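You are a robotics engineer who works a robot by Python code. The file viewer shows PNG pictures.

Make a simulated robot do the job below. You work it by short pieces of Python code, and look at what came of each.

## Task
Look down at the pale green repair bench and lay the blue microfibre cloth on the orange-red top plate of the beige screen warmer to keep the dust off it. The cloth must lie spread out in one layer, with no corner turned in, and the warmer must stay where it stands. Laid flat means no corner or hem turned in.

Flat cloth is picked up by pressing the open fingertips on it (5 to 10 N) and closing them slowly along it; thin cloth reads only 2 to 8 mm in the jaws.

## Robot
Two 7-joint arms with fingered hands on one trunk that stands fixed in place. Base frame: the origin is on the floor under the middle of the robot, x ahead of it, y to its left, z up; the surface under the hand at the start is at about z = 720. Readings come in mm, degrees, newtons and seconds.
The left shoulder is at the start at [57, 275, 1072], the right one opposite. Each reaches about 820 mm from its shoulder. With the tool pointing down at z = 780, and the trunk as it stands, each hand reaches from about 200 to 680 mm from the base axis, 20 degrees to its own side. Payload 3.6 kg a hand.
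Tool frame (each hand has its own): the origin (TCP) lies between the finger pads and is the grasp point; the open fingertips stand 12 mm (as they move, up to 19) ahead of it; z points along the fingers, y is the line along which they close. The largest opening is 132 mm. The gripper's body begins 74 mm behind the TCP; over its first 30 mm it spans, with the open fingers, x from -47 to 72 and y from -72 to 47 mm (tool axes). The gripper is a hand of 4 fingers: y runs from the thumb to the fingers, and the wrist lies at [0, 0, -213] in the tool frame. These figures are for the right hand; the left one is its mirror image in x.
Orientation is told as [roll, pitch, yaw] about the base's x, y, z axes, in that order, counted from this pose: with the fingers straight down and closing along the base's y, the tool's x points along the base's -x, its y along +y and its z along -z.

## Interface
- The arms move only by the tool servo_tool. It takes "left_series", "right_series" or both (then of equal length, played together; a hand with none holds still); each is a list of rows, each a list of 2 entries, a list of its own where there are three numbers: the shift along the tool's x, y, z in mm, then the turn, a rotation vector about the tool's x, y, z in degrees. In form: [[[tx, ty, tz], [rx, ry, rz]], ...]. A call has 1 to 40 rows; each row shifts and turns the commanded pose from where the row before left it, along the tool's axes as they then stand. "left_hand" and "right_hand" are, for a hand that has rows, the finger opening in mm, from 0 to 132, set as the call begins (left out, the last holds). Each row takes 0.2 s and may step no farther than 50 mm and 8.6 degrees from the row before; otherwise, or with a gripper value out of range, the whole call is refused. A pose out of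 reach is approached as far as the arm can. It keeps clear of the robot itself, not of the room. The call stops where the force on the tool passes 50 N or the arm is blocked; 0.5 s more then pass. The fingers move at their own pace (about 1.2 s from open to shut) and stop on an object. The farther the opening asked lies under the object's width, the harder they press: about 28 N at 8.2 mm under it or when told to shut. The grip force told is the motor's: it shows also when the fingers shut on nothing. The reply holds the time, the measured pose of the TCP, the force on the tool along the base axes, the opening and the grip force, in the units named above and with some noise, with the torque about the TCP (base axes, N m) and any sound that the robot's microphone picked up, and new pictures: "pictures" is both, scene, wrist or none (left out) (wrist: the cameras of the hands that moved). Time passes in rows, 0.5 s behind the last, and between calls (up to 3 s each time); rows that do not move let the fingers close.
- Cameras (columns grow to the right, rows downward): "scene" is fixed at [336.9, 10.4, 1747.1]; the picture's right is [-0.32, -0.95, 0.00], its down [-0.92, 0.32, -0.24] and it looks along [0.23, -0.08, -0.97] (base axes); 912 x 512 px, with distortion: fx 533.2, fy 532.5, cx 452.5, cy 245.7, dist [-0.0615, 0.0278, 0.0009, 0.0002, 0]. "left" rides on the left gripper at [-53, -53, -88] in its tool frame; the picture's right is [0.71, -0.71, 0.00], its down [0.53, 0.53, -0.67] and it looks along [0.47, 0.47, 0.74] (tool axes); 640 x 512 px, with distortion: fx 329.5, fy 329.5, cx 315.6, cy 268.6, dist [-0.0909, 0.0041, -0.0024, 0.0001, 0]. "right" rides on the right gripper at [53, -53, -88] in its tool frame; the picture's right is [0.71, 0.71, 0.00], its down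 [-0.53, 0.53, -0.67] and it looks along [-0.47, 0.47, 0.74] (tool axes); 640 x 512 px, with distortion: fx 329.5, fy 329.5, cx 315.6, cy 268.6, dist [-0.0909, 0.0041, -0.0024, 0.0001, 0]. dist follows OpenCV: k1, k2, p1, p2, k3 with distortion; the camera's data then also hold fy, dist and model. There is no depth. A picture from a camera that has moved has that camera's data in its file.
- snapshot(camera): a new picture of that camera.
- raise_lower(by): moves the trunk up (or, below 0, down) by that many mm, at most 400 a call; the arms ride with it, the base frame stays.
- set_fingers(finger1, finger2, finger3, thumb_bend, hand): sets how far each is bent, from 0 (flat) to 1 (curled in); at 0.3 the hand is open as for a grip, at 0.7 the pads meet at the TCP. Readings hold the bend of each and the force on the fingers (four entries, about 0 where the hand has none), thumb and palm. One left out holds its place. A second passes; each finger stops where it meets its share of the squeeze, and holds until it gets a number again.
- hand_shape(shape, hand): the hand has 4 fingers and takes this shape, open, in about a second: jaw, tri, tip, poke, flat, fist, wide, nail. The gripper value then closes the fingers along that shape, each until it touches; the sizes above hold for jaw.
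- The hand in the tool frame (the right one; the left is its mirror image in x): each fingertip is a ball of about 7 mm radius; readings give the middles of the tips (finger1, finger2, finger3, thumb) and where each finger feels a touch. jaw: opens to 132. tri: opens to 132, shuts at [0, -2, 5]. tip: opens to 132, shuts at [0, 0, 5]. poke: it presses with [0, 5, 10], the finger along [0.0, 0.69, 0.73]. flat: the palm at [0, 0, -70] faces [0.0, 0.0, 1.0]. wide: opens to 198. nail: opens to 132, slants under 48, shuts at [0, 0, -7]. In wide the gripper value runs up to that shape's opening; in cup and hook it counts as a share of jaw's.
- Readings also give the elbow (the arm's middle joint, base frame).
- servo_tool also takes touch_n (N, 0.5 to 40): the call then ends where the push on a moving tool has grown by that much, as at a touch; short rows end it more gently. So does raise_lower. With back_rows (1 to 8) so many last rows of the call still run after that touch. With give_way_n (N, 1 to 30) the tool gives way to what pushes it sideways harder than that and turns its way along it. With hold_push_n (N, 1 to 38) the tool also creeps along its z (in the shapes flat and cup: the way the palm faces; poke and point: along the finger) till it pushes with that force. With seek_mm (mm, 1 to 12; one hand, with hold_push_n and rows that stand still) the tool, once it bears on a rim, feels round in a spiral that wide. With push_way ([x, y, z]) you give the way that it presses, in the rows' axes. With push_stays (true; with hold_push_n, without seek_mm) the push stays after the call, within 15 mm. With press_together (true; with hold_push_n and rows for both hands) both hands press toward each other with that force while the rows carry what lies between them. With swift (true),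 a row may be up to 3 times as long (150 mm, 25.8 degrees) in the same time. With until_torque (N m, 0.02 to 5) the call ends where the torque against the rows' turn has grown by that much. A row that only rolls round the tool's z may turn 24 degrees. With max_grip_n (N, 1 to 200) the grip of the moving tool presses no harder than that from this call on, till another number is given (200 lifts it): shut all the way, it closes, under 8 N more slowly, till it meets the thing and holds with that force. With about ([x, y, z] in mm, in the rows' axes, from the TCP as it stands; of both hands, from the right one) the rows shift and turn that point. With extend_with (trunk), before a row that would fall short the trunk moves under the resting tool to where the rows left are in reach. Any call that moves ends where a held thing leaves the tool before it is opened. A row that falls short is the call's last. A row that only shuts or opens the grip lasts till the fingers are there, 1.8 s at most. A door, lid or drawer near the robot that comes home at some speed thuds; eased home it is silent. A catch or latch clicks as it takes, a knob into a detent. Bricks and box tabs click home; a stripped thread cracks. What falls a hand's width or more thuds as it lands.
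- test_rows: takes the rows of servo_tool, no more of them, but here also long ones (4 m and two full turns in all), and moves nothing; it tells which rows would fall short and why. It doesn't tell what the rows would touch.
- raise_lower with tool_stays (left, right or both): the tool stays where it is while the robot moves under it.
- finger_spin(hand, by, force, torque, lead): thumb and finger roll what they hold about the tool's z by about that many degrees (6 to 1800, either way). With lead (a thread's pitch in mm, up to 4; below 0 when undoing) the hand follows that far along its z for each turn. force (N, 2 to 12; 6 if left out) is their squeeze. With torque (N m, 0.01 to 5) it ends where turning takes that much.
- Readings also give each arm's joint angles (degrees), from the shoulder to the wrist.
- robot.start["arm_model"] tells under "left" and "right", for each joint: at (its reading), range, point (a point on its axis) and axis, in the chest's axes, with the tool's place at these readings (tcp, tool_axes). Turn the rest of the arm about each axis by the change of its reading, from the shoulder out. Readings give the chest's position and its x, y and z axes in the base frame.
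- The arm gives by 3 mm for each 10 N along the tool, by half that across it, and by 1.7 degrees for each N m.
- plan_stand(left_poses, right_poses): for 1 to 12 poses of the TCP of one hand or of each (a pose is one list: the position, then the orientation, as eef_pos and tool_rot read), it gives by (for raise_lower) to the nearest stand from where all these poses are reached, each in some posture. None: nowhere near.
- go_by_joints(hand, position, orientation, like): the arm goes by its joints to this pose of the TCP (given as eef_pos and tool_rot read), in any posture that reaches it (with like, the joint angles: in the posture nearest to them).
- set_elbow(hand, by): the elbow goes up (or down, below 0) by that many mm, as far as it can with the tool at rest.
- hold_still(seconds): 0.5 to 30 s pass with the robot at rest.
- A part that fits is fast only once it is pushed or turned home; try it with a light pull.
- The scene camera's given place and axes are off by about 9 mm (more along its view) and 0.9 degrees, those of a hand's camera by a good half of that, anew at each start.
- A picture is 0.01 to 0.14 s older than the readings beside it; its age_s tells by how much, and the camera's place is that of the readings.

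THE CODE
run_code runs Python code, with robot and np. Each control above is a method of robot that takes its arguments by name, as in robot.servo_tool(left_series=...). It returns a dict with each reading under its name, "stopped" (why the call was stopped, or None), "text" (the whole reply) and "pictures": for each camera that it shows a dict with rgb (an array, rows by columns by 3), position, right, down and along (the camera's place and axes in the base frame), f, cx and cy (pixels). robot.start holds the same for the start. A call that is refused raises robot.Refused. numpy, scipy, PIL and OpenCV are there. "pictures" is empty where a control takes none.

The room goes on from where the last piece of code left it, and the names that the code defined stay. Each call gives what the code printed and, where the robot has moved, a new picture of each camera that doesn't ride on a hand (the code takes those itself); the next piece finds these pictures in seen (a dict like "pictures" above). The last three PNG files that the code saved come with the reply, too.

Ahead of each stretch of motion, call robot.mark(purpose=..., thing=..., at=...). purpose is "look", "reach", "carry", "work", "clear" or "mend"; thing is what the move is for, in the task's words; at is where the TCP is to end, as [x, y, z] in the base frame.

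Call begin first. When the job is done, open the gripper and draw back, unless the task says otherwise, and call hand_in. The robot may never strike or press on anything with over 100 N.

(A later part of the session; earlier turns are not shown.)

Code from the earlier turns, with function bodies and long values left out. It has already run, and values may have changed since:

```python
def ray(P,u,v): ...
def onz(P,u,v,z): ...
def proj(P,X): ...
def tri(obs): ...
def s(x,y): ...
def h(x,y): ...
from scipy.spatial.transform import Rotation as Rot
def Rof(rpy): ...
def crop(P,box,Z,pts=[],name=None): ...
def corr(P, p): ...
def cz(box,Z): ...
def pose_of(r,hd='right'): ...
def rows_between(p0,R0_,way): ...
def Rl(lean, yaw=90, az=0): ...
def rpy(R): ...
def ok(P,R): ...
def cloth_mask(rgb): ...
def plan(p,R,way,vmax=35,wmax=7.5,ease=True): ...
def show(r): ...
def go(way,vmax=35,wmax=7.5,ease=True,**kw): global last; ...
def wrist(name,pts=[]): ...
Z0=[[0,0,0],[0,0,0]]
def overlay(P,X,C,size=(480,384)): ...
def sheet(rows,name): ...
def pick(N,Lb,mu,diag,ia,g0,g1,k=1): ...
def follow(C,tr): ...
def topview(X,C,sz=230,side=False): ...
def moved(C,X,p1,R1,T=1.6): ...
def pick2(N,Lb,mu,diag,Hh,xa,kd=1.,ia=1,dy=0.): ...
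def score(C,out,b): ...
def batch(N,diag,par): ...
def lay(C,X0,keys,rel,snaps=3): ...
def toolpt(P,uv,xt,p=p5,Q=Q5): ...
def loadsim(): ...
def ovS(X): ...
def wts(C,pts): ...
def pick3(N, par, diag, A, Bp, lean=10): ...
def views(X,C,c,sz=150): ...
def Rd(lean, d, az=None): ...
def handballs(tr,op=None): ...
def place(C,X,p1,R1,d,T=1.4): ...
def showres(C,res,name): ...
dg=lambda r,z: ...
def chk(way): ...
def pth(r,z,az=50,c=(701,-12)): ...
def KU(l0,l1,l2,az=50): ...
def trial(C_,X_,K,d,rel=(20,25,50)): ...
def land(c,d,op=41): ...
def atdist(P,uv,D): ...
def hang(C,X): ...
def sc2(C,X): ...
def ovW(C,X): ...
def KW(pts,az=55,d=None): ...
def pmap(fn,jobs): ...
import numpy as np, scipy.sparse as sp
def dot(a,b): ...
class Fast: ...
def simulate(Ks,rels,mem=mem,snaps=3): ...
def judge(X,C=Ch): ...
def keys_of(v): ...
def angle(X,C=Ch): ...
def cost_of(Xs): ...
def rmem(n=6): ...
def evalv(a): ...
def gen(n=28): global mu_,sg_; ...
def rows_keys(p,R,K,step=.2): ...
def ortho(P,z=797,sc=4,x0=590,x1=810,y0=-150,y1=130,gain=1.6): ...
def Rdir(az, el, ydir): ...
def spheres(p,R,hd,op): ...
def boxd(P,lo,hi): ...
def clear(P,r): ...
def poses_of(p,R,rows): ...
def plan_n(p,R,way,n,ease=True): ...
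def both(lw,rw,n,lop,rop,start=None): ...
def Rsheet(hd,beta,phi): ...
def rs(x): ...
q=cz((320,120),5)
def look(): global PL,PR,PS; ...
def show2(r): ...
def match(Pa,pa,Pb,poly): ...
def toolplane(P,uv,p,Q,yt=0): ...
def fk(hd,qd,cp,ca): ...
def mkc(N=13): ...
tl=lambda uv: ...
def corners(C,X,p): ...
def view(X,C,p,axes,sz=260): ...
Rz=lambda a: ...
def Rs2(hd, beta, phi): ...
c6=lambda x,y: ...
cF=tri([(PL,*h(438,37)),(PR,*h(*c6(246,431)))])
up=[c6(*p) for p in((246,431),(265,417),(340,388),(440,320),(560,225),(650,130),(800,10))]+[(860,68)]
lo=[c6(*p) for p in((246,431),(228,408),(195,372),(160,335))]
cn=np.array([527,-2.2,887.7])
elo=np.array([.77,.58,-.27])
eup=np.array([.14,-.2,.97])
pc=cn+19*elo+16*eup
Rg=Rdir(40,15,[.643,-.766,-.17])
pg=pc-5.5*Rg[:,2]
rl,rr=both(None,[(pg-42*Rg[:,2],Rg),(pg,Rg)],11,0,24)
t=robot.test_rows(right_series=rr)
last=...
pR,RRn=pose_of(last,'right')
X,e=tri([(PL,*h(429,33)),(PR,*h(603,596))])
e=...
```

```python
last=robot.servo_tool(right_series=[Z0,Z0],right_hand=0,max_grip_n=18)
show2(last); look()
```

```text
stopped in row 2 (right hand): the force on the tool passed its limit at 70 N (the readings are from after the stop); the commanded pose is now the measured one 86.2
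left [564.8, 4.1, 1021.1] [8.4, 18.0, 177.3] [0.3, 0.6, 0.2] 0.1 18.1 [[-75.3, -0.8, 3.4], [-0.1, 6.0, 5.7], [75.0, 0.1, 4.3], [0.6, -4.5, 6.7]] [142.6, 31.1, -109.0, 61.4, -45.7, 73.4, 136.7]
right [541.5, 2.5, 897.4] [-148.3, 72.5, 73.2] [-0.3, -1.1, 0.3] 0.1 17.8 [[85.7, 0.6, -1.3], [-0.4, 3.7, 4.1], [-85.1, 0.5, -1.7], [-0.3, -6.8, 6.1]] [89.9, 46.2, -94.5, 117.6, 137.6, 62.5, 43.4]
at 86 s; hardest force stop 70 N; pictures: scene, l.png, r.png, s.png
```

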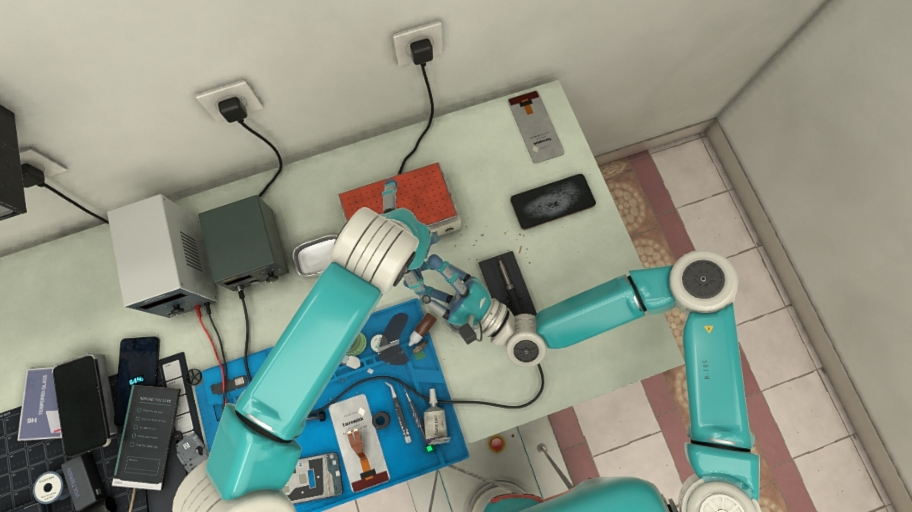

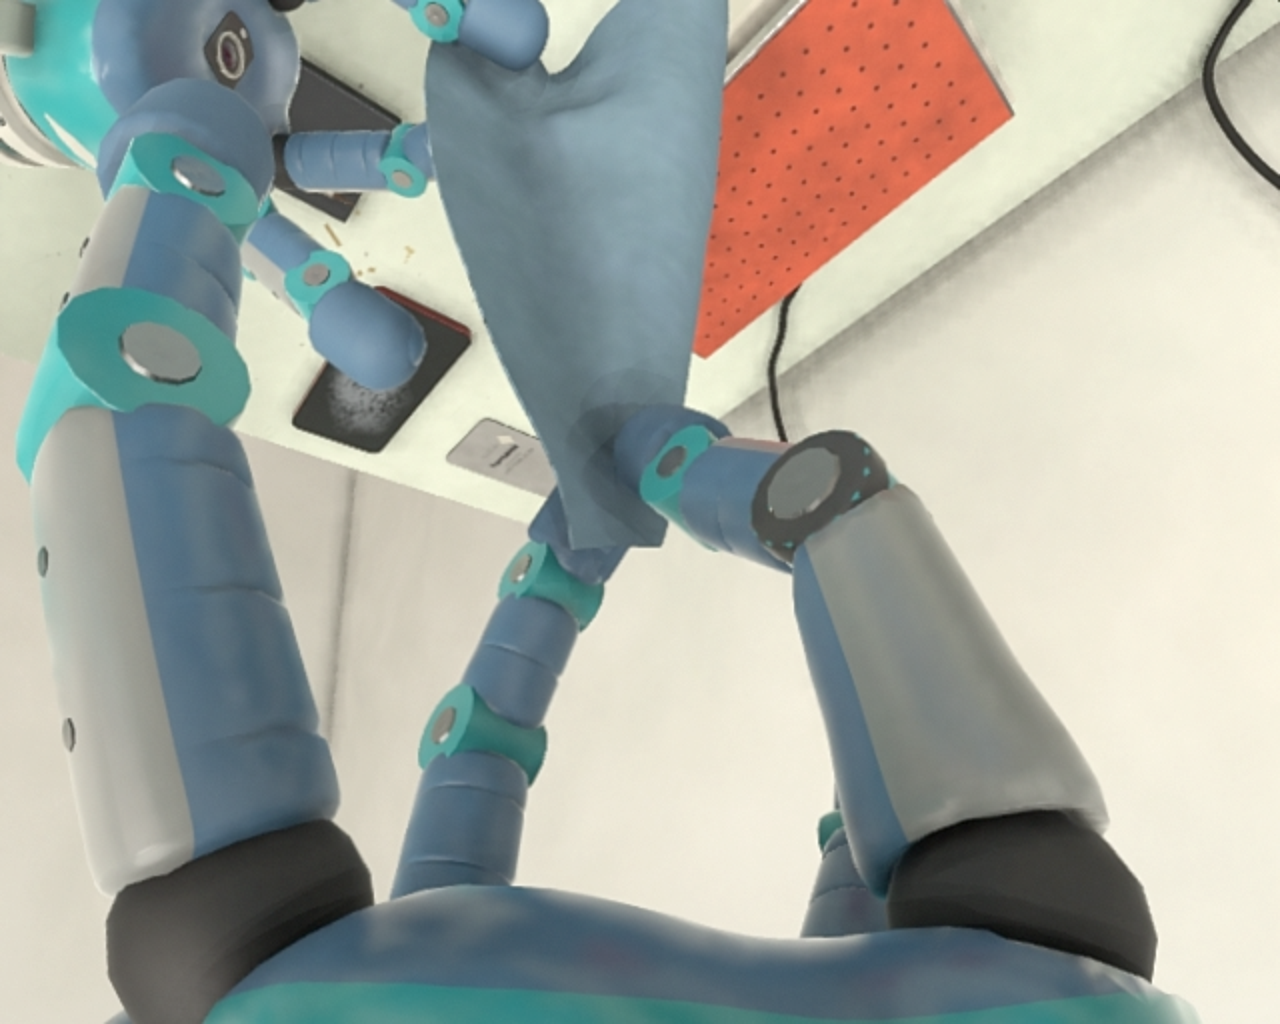

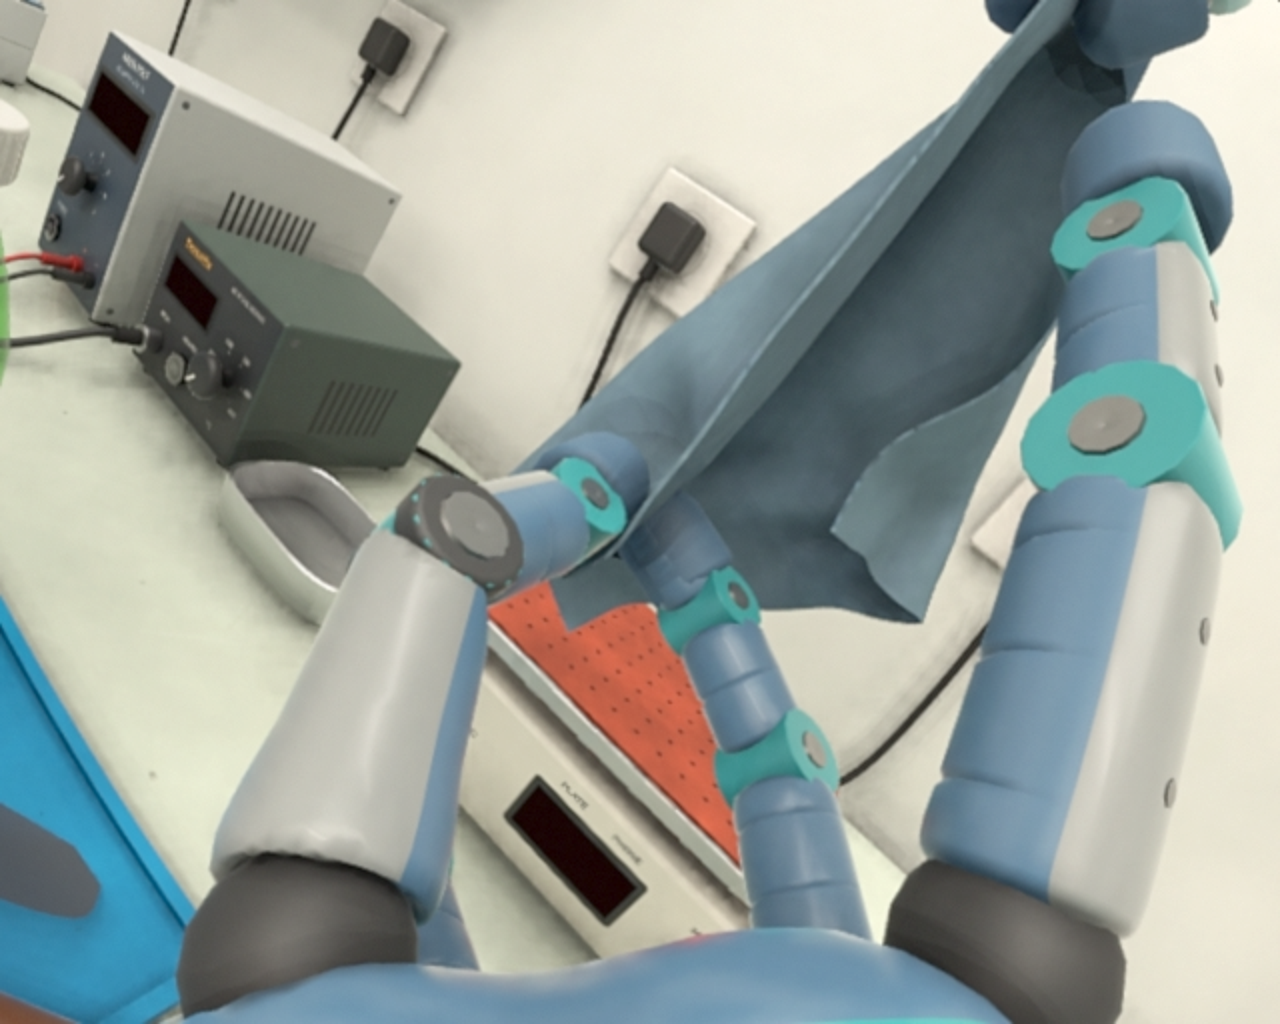

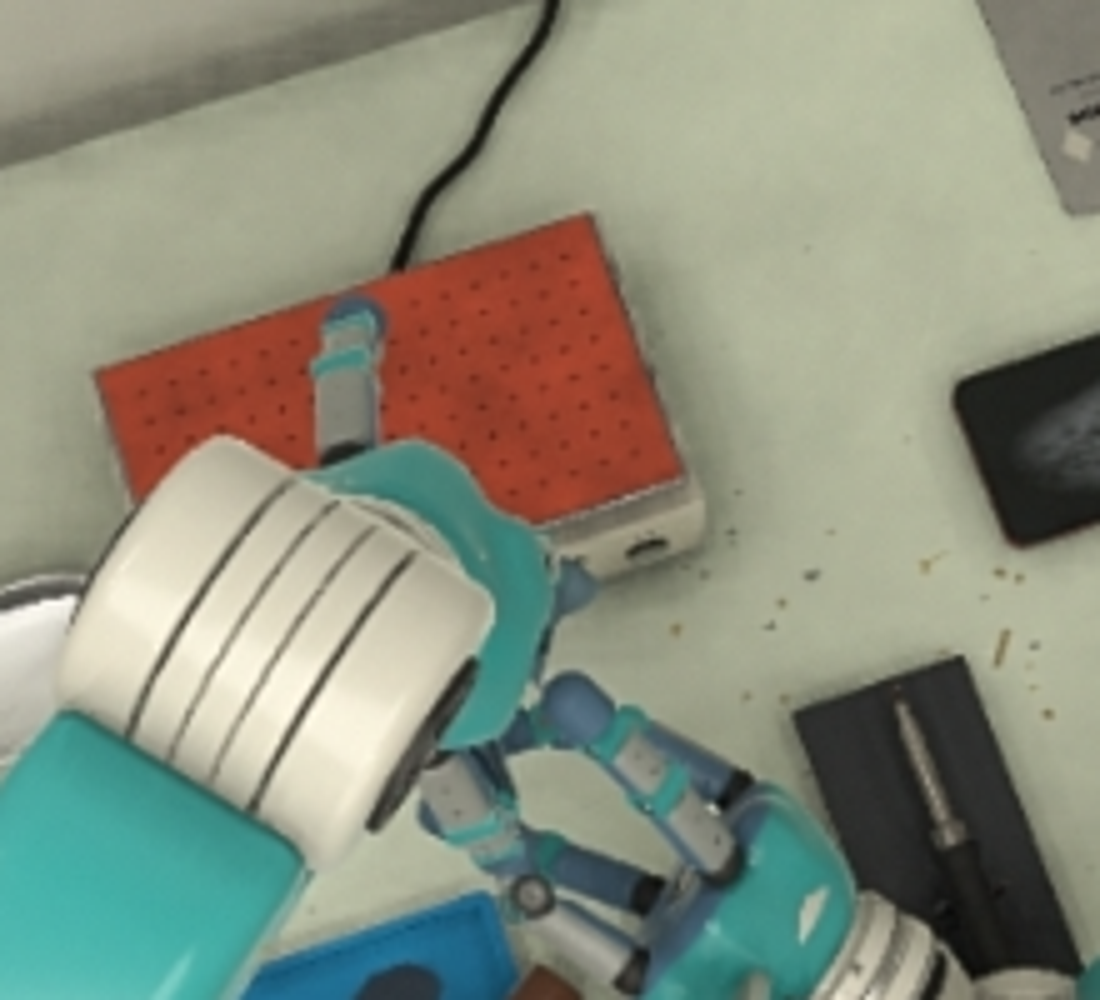

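```python
print(last['text'])
look()
crop(PR,(240,190,400,330),7,[],'r.png'); crop(PL,(190,0,340,120),7,[],'l.png')
pR,RRn=pose_of(last,'right')
for t_ in ((0,-1.5,5.5),(0,3.7,4.1),(0,-6.8,6.1)):
    X=pR+RRn@t_; print((np.array(proj(PR,X))-[240,190])*7,(np.array(proj(PL,X))-[190,0])*7)
```

```text
time_s: 86.2
left_eef_pos: [564.8, 4.1, 1021.1]
left_tool_rot: [8.4, 18.0, 177.3]
left_wrist_force: [0.3, 0.6, 0.2]
left_mean force: [-0.05, 0.08, -0.01]
left_wrist_torque: [-0.04, -0.04, 0.0]
left_grip_width: 0.1
left_grip_force: 18.1
left_shape: tip
left_bend: [0.28, 0.7, 0.28, 0.7]
left_finger forces: [0.0, 0.1, 0.0, 0.1, 0.0, 0.0]
left_fingertips: [[-75.3, -0.8, 3.4], [-0.1, 6.0, 5.7], [75.0, 0.1, 4.3], [0.6, -4.5, 6.7]]
left_joint angles: [142.6, 31.1, -109.0, 61.4, -45.7, 73.4, 136.7]
left_elbow: [302.9, 248.0, 1188.7]
right_eef_pos: [541.5, 2.5, 897.4]
right_tool_rot: [-148.3, 72.5, 73.2]
right_wrist_force: [-0.3, -1.1, 0.3]
right_mean force: [-0.29, 0.58, 0.65]
right_wrist_torque: [0.01, 0.06, 0.01]
right_grip_width: 0.1
right_grip_force: 17.8
right_shape: tip
right_bend: [0.17, 0.71, 0.17, 0.7]
right_finger forces: [0.0, 0.1, 0.0, 0.0, 0.0, 0.0]
right_fingertips: [[85.7, 0.6, -1.3], [-0.4, 3.7, 4.1], [-85.1, 0.5, -1.7], [-0.3, -6.8, 6.1]]
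right_joint angles: [89.9, 46.2, -94.5, 117.6, 137.6, 62.5, 43.4]
right_elbow: [363.6, -396.1, 951.8]
right joints allow a turn about the tool's z of: [200.0, -260.0]
trunk travel left (down, up): [-228.0, 448.0]
chest position: [34.5, 0.8, 951.5]
chest axes: [[0.9872, 0.0, -0.1595], [0.0, 1.0, 0.0], [0.1595, 0.0, 0.9872]]
stops so far: 1, the hardest at 70 N
stopped in row 2 (right hand): the force on the tool passed its limit at 70 N (the readings are from after the stop); the commanded pose is now the measured one
[[537.57306758 429.11974511]] [[476.01561858 234.50400875]]
[[608.89199662 501.59222706]] [[467.58077611 301.30805481]]
[[462.79093384 363.46741925]] [[473.53041889 162.16183551]]
at 90 s; pictures: s.png, r.png, l.png
```

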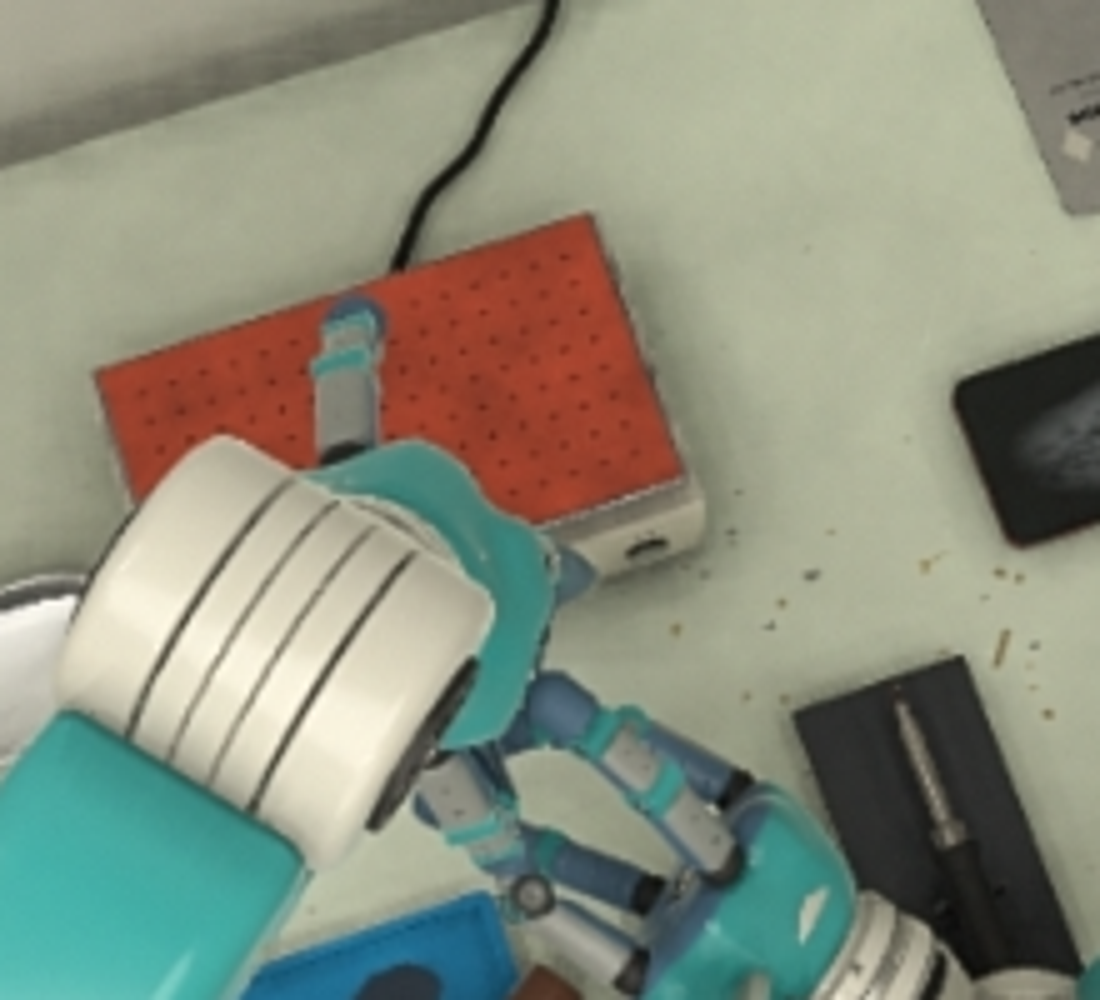

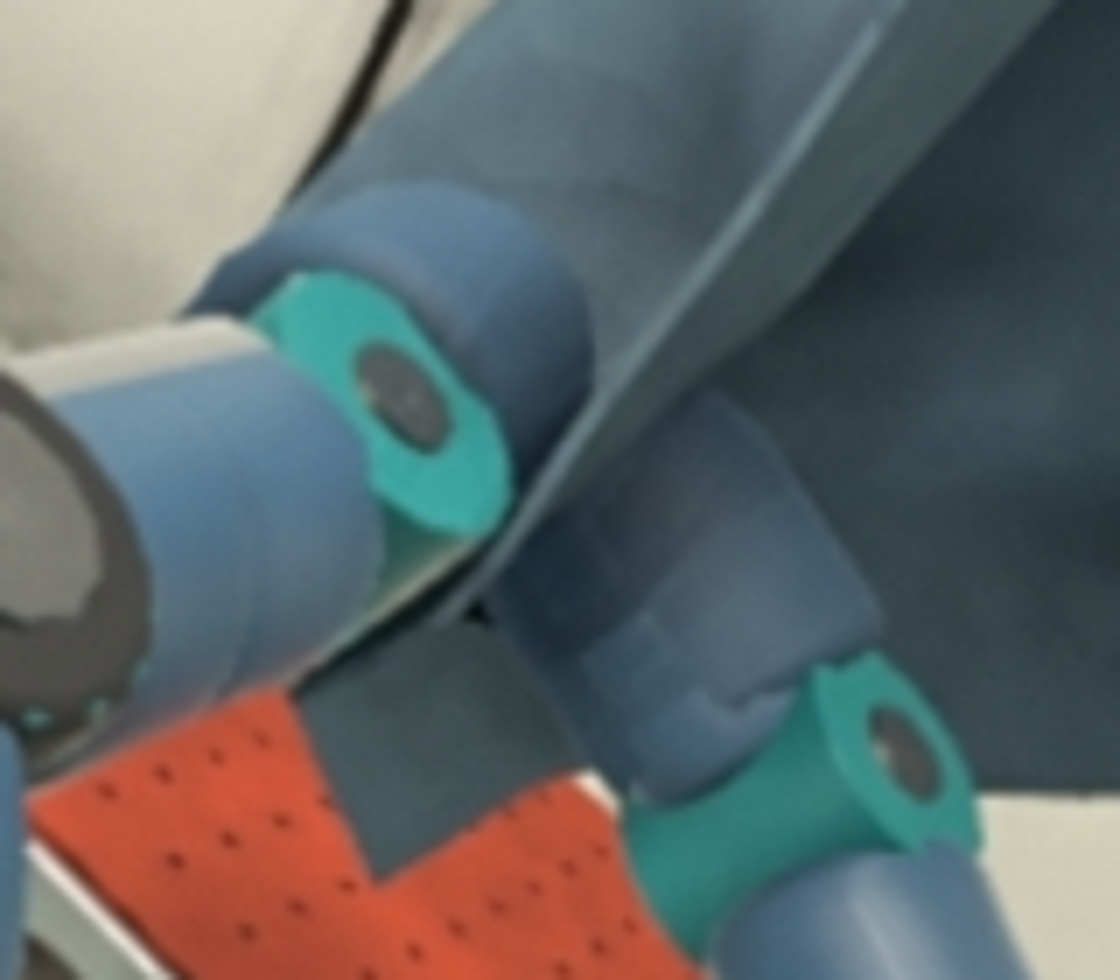

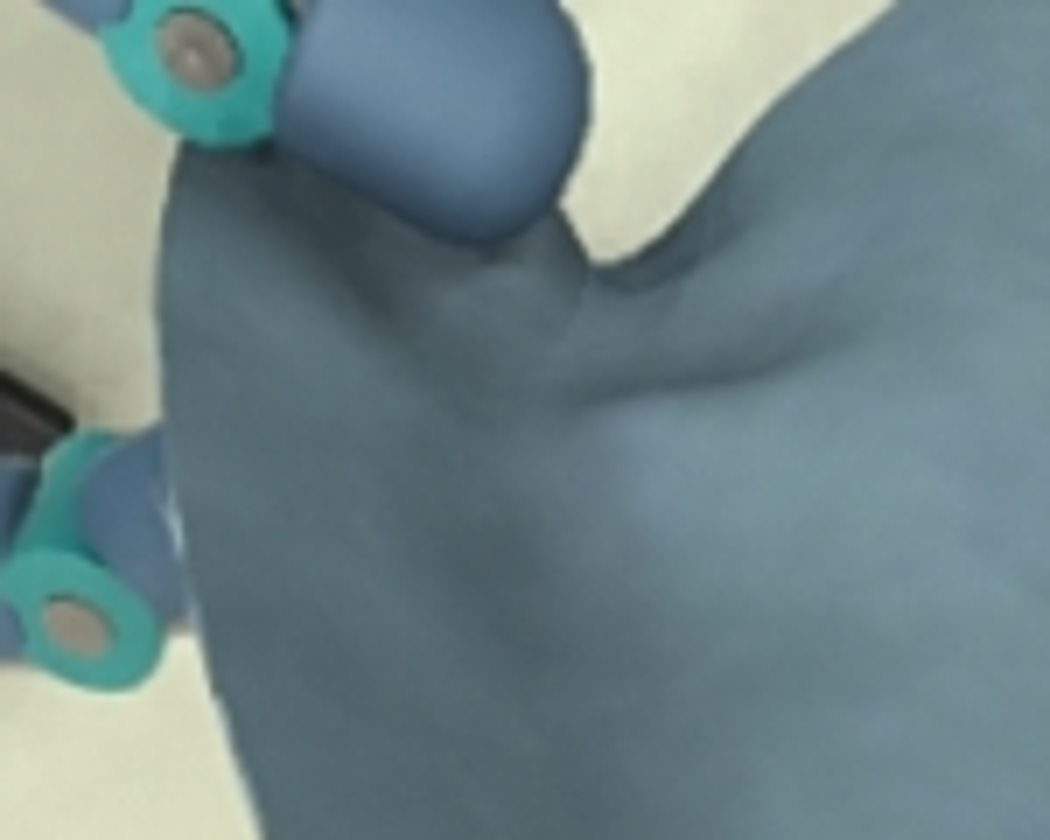

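```python
from scipy.spatial.transform import Slerp
def sl(A,B,t): return Slerp([0,1],Rot.from_matrix([A,B]))(t).as_matrix()
def torows(ps): return [[(Ra.T@(pb-pa)).tolist(),Rot.from_matrix(Ra.T@Rb).as_rotvec(degrees=True).tolist()] for (pa,Ra),(pb,Rb) in zip(ps[:-1],ps[1:])]
def check(Ls,Rs_,lop=0,rop=0,verbose=False):
    worst={}
    for i,((pl,Ql),(pr,Qr)) in enumerate(zip(Ls,Rs_)):
        A,ra=spheres(pl,Ql,'left',lop); B,rb=spheres(pr,Qr,'right',rop)
        c={'L '+k:v for k,v in clear(A,ra).items()}; c.update({'R '+k:v for k,v in clear(B,rb).items()})
        c['hands']=(np.linalg.norm(A[:,None]-B[None],axis=2)-ra[:,None]-rb[None]).min()
        if verbose: print(i,pl.round(),pr.round(),{k:round(float(v)) for k,v in c.items() if v<30})
        for k,v in c.items(): worst[k]=min(worst.get(k,999),round(float(v)))
    rs=torows(Ls)+torows(Rs_)
    print({k:v for k,v in worst.items() if v<60},'max step',[round(max(np.linalg.norm(r[i]) for r in rs),1) for i in(0,1)])
pL,RLn=pose_of(last,'left'); pR,RRn=pose_of(last,'right')
aL=pL+5.5*RLn[:,2]; aR=pR+5.5*RRn[:,2]; m0=(aL+aR)/2; s0=np.linalg.norm(aL-aR); e0=(aL-aR)/s0; print(m0,s0,e0)
RL1=Rs2('left',62,58); RR1=Rs2('right',16,52); m1=np.array([750.,-4,950]); s1=112
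n=24; Ls=[];Rs_=[]
ss=lambda t:(lambda u:u*u*(3-2*u))(np.clip(t,0,1))
for i in range(n+1):
    t=i/n; a=.5*ss(t/.8)+.5*min(t/.8,1); b=ss((t-.1)/.9)
    ax=np.cross(e0,[0,1,0]); ang=np.arcsin(np.linalg.norm(ax)); ang=ang if e0[1]>0 else np.pi-ang; e=Rot.from_rotvec(ax/np.linalg.norm(ax)*ang*a).apply(e0)
    m=m0+(m1-m0)*b+np.array([0,0,14*np.sin(np.pi*t)]); s=s0+(108-s0)*min(t/.08,1)+(s1-108)*ss((t-.75)/.25)
    A=sl(RLn,RL1,a); B=sl(RRn,RR1,a)
    Ls.append((m+e*s/2-5.5*A[:,2],A)); Rs_.append((m-e*s/2-5.5*B[:,2],B))
check(Ls,Rs_,verbose=True)
rl,rr=torows(Ls),torows(Rs_)
print(robot.test_rows(left_series=rl,right_series=rr)['text'])
```

```text
[555.99915216   4.5776533  957.36622232] 118.9968017000537 [ 0.17550882 -0.02284803  0.98421269]
0 [ 565.    4. 1021.] [542.   2. 897.] {'R iron': 17}
1 [ 564.    7. 1020.] [542.  -0. 902.] {'R iron': 28}
2 [ 564.   10. 1019.] [543.  -4. 907.] {'hands': 29}
3 [ 564.   14. 1020.] [543.  -7. 909.] {'hands': 30}
4 [ 567.   19. 1021.] [546. -12. 912.] {'hands': 30}
5 [ 571.   23. 1021.] [551. -16. 915.] {}
6 [ 578.   28. 1020.] [558. -21. 918.] {'hands': 29}
7 [ 586.   33. 1019.] [566. -26. 922.] {'hands': 28}
8 [ 595.   37. 1016.] [577. -31. 925.] {'hands': 26}
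9 [ 605.   41. 1013.] [588. -36. 930.] {'hands': 25}
10 [ 616.   45. 1009.] [601. -41. 934.] {'hands': 23}
11 [ 628.   48. 1004.] [614. -45. 938.] {'hands': 21}
12 [640.  51. 999.] [628. -48. 943.] {'hands': 20}
13 [653.  53. 994.] [642. -51. 947.] {'hands': 18}
14 [665.  55. 988.] [656. -53. 951.] {'hands': 17}
15 [678.  56. 982.] [670. -55. 954.] {'hands': 16}
16 [690.  56. 977.] [684. -56. 957.] {'hands': 14}
17 [701.  57. 971.] [697. -57. 960.] {'hands': 12}
18 [712.  56. 966.] [709. -58. 961.] {'hands': 10}
19 [722.  56. 961.] [719. -59. 962.] {'hands': 9}
20 [730.  56. 959.] [728. -59. 961.] {'hands': 10}
21 [738.  56. 957.] [736. -60. 959.] {'hands': 10}
22 [743.  57. 955.] [741. -61. 957.] {'hands': 11}
23 [747.  57. 953.] [745. -61. 955.] {'hands': 12}
24 [748.  57. 951.] [746. -62. 953.] {'hands': 12}
{'R iron': 17, 'hands': 9} max step [np.float64(15.1), np.float64(6.3)]
every row is in reach
left fingertips at the last pose, as now bent (base frame): [[694.0, 19.0, 985.0], [754.0, 53.0, 955.0], [807.0, 89.0, 915.0], [749.0, 52.0, 945.0]]
right fingertips at the last pose, as now bent (base frame): [[732.0, 12.0, 964.0], [751.0, -61.0, 954.0], [765.0, -134.0, 938.0], [746.0, -60.0, 944.0]]
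at 90 s; pictures: scene
```

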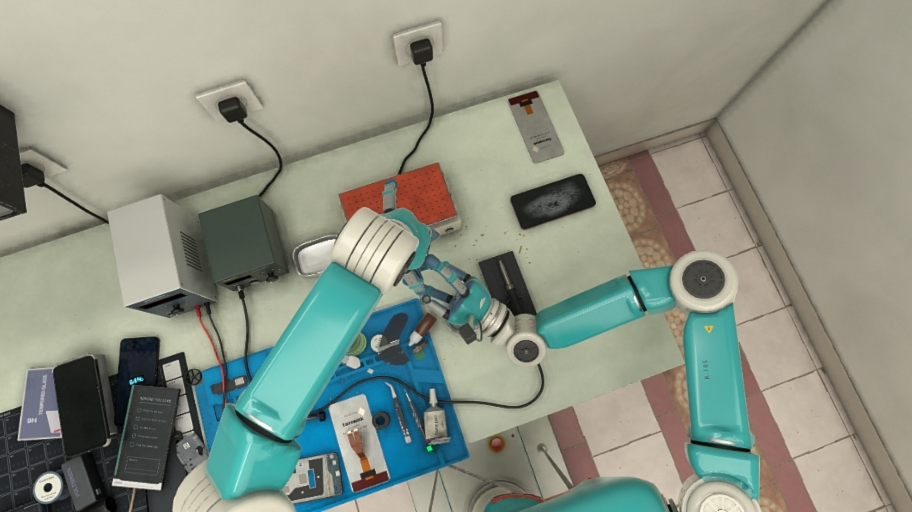

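```python
RL1=Rs2('left',63,68); RR1=Rs2('right',14,42); m1=np.array([748.,-4,950])
def transit():
    Ls=[];Rs_=[]
    for i in range(n+1):
        t=i/n; a=.5*ss(t/.8)+.5*min(t/.8,1); b=ss((t-.1)/.9)
        e=Rot.from_rotvec(ax/np.linalg.norm(ax)*ang*a).apply(e0)
        m=m0+(m1-m0)*b+np.array([0,0,14*np.sin(np.pi*t)]); s=s0+(108-s0)*min(t/.08,1)+(s1-108)*ss((t-.75)/.25)
        A=sl(RLn,RL1,a); B=sl(RRn,RR1,a)
        Ls.append((m+e*s/2-5.5*A[:,2],A)); Rs_.append((m-e*s/2-5.5*B[:,2],B))
    return Ls,Rs_
Ls,Rs_=transit(); check(Ls,Rs_)
rl,rr=torows(Ls),torows(Rs_)
t=robot.test_rows(left_series=rl,right_series=rr); print(t['text'])
if 'every row is in reach' in t['text']:
    robot.mark(purpose='carry',thing='blue microfibre cloth',at=Ls[-1][0].round().tolist())
    last=robot.servo_tool(left_series=rl,right_series=rr); cmdL,cmdR=Ls[-1],Rs_[-1]
    show2(last); look()
```

```text
{'R iron': 17, 'hands': 20} max step [np.float64(15.0), np.float64(6.3)]
every row is in reach
left fingertips at the last pose, as now bent (base frame): [[686.0, 20.0, 975.0], [751.0, 53.0, 955.0], [810.0, 88.0, 925.0], [747.0, 52.0, 945.0]]
right fingertips at the last pose, as now bent (base frame): [[734.0, 13.0, 965.0], [750.0, -61.0, 954.0], [759.0, -135.0, 937.0], [743.0, -60.0, 945.0]]
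None 95.7
left [747.5, 57.1, 950.1] [79.6, -19.3, -151.1] [0.2, -0.6, 0.0] 0.1 18.2 [[-75.3, -0.8, 3.4], [-0.1, 6.0, 5.7], [75.0, 0.1, 4.3], [0.6, -4.5, 6.7]] [96.4, 37.4, -75.0, 42.2, -12.6, 41.1, 122.4]
right [743.3, -60.6, 954.0] [42.9, 10.5, -80.9] [0.0, -0.2, -0.2] 0.1 18.2 [[76.3, -0.2, 4.7], [-0.6, 2.3, 4.3], [-76.0, -0.2, 4.1], [-0.3, -5.9, 5.2]] [129.2, 28.2, -122.3, 49.5, 129.8, -40.3, 34.2]
at 96 s; pictures: scene, l.png, r.png, s.png
```

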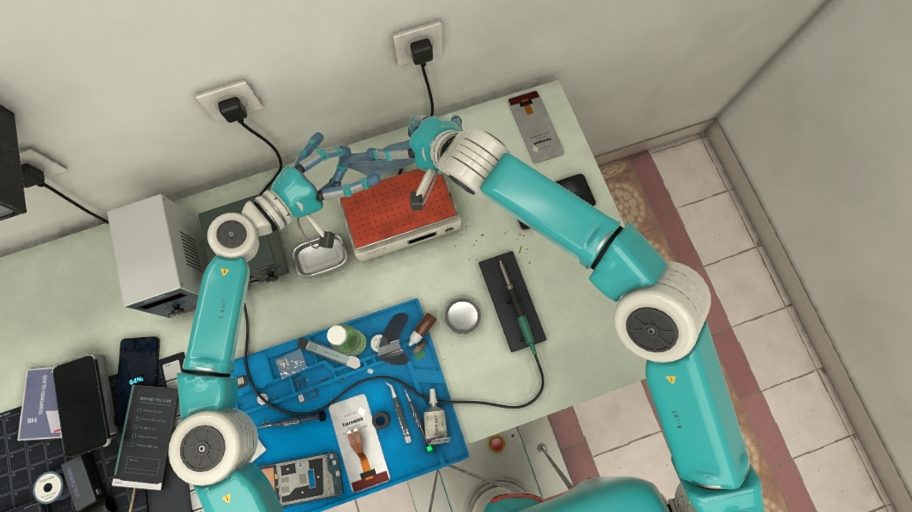

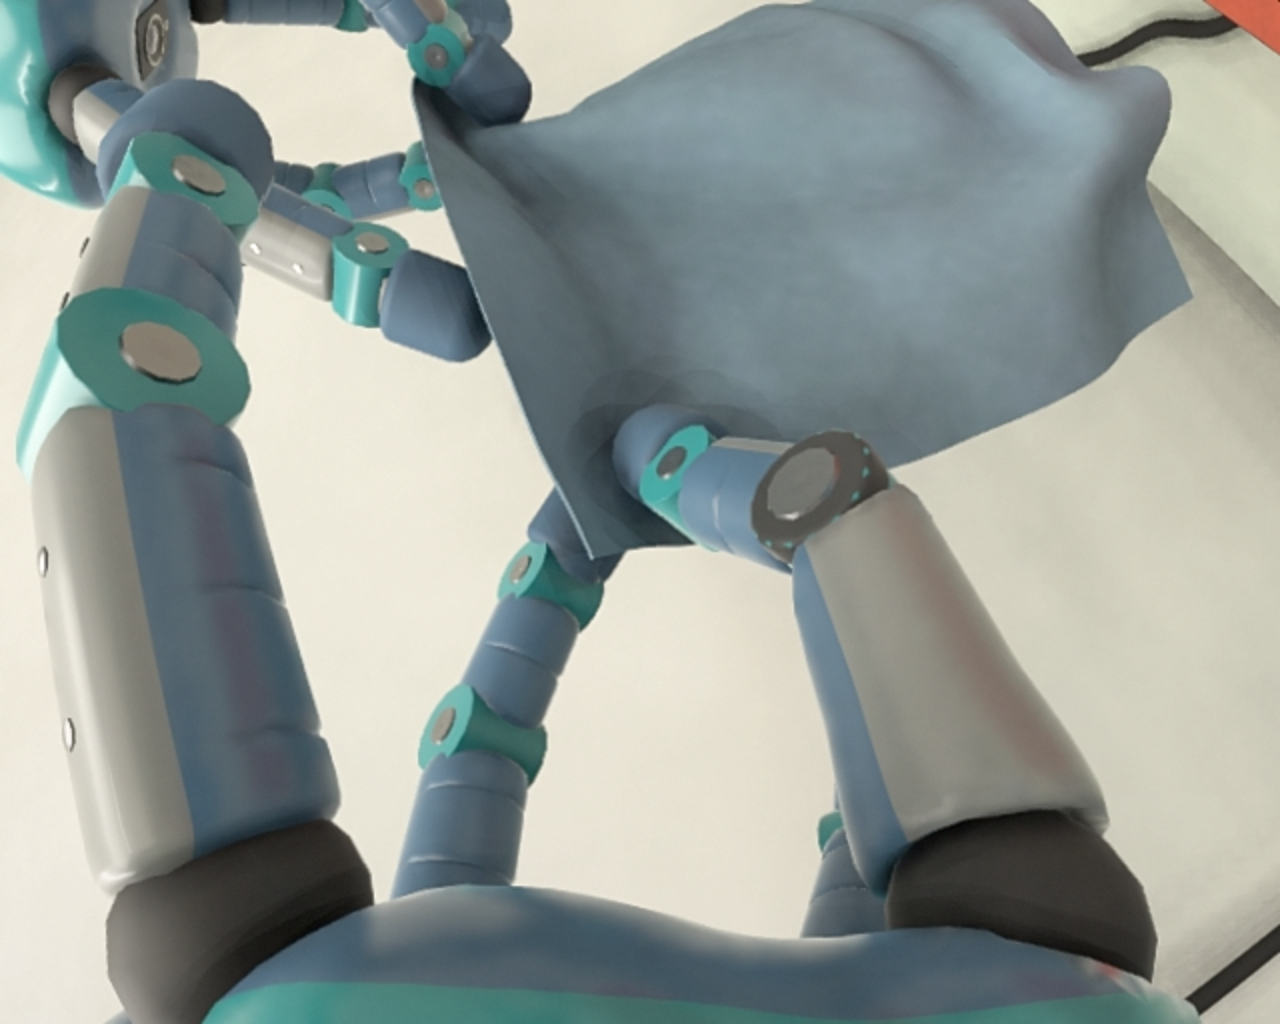

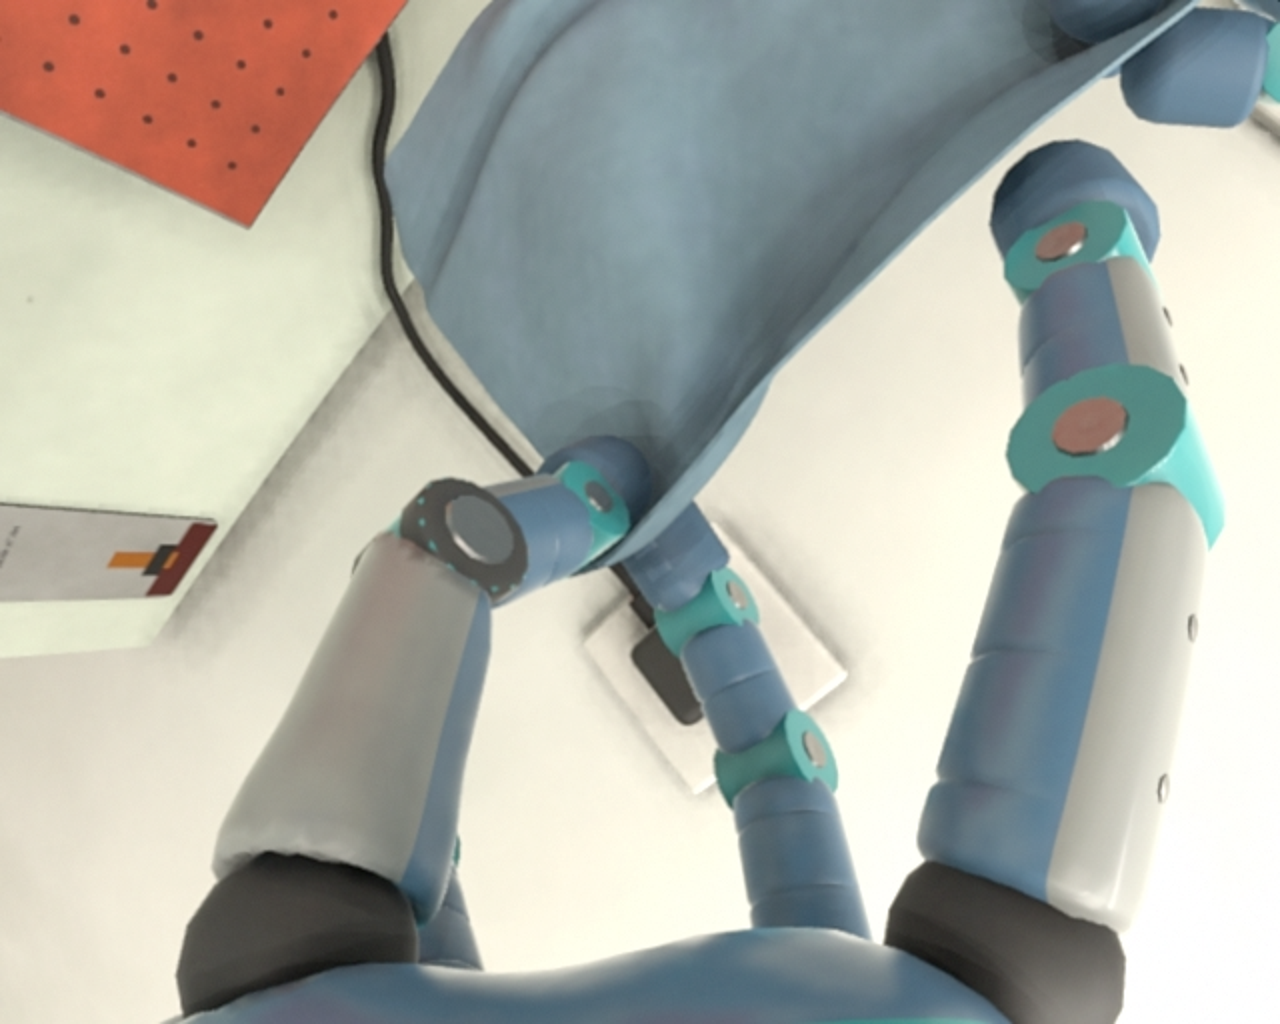

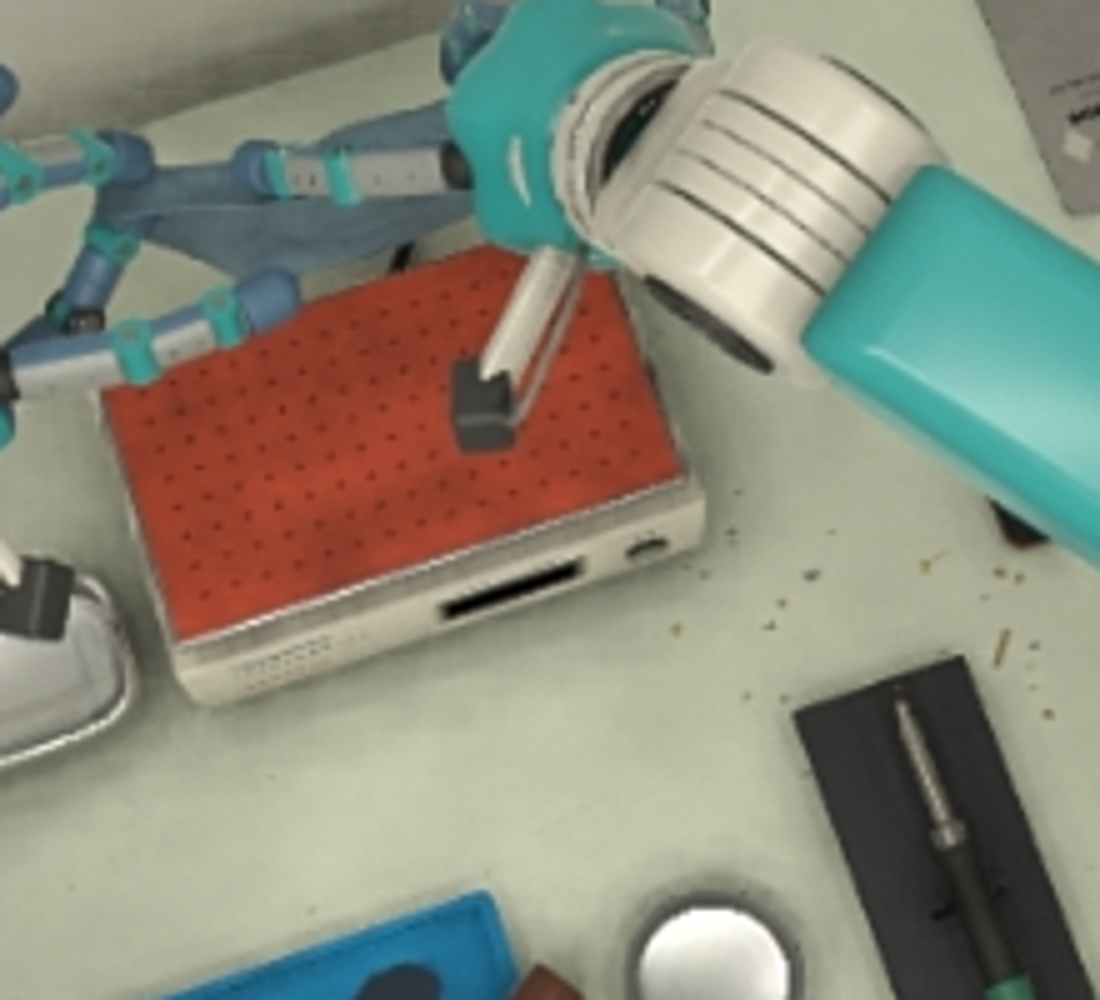

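```python
pL,RLn=pose_of(last,'left'); pR,RRn=pose_of(last,'right'); aL=pL+5.5*RLn[:,2]; aR=pR+5.5*RRn[:,2]; print(aL,aR,np.linalg.norm(aL-aR))
for z_ in (822,828,835):
    print(z_,'L',[np.array(onz(PL,*h(*p),z_)).round()[:2].tolist() for p in((1192,296),(1148,180),(1170,100),(1140,66),(1085,68),(1060,30),(1020,0))])
    print('   R',[np.array(onz(PR,*h(*p),z_)).round()[:2].tolist() for p in((385,170),(440,75),(492,0))])
    print('   S',[np.array(onz(PS,*q(*p),z_)).round()[:2].tolist() for p in((140,238),(200,262),(250,280),(320,272),(380,252),(470,218))])
print('plate far edge seen: L',[np.array(onz(PL,*h(*p),795)).round()[:2].tolist() for p in((1205,0),(1279,55))],'R',[np.array(onz(PR,*h(*p),795)).round()[:2].tolist() for p in((249,227),(405,3))])
# top hem
print('FL',tri([(PL,*h(593,557)),(PR,*h(1195,8))]),'FR',tri([(PL,*h(414,82)),(PR,*h(600,565))]))
print(last['left_elbow'],last['right_elbow'])
```

```text
[749.82709892  52.20545882 949.16294222] [746.88071901 -59.28287849 950.0384798 ] 111.53070015357186
822 L [[792.0, 45.0], [777.0, 23.0], [758.0, 21.0], [756.0, 12.0], [764.0, -3.0], [760.0, -13.0], [760.0, -28.0]]
   R [[763.0, -59.0], [760.0, -31.0], [758.0, -9.0]]
   S [[792.0, 65.0], [775.0, 46.0], [762.0, 31.0], [757.0, 5.0], [757.0, -18.0], [759.0, -54.0]]
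828 L [[785.0, 49.0], [770.0, 28.0], [752.0, 26.0], [750.0, 17.0], [758.0, 3.0], [754.0, -6.0], [754.0, -20.0]]
   R [[759.0, -58.0], [755.0, -31.0], [754.0, -10.0]]
   S [[789.0, 64.0], [772.0, 46.0], [759.0, 31.0], [754.0, 5.0], [754.0, -18.0], [756.0, -53.0]]
835 L [[776.0, 53.0], [762.0, 33.0], [746.0, 32.0], [744.0, 23.0], [751.0, 10.0], [748.0, 1.0], [747.0, -12.0]]
   R [[753.0, -57.0], [750.0, -31.0], [749.0, -11.0]]
   S [[786.0, 64.0], [769.0, 46.0], [756.0, 30.0], [751.0, 5.0], [751.0, -18.0], [753.0, -53.0]]
plate far edge seen: L [[756.0, 1.0], [757.0, 22.0]] R [[757.0, -100.0], [758.0, -23.0]]
FL (array([750.3,  59.4, 956.6]), [3.6, 3.6]) FR (array([728.5, -65.7, 957.9]), [1.0, 1.0])
[380.6, 339.7, 981.4] [349.2, -255.5, 1122.8]
at 96 s; pictures: none, as the robot has not moved
```

```python
crop(PR,(480,0,640,128),6,[],'r.png'); crop(PL,(170,10,330,138),6,[],'l.png'); crop(PL,(250,180,410,308),6,[],'s.png')
hemR=[(600,565),(640,527),(700,460),(745,402),(770,372),(830,320),(900,252),(1000,162),(1080,97),(1140,52),(1195,8),(1230,-20)]
H=[]
for p in ((414,82),(425,140),(445,205),(470,280),(495,345),(525,420),(555,482),(575,522),(593,557)):
    X,e=match(PL,p,PR,hemR); H.append(X); print(p,X,e)
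H=np.array(H); print(np.linalg.norm(np.diff(H,axis=0),axis=1).round(1))
```

```text
(414, 82) [726.1 -58.8 957.9] [0.0, 0.0]
(425, 140) [720.8 -22.8 957.6] [0.1, 0.1]
(445, 205) [722.5  -2.8 957.8] [0.0, 0.0]
(470, 280) [725.   16.  958.3] [0.1, 0.1]
(495, 345) [728.4  29.  958.6] [0.1, 0.1]
(525, 420) [732.6  42.5 958.6] [0.1, 0.1]
(555, 482) [736.3  53.3 958.3] [0.0, 0.0]
(575, 522) [741.3  58.1 957.7] [1.0, 1.0]
(593, 557) [745.9  62.4 957.1] [1.8, 1.8]
[36.4 20.1 19.  13.4 14.1 11.4  7.   6.3]
at 96 s; pictures: r.png, l.png, s.png
```

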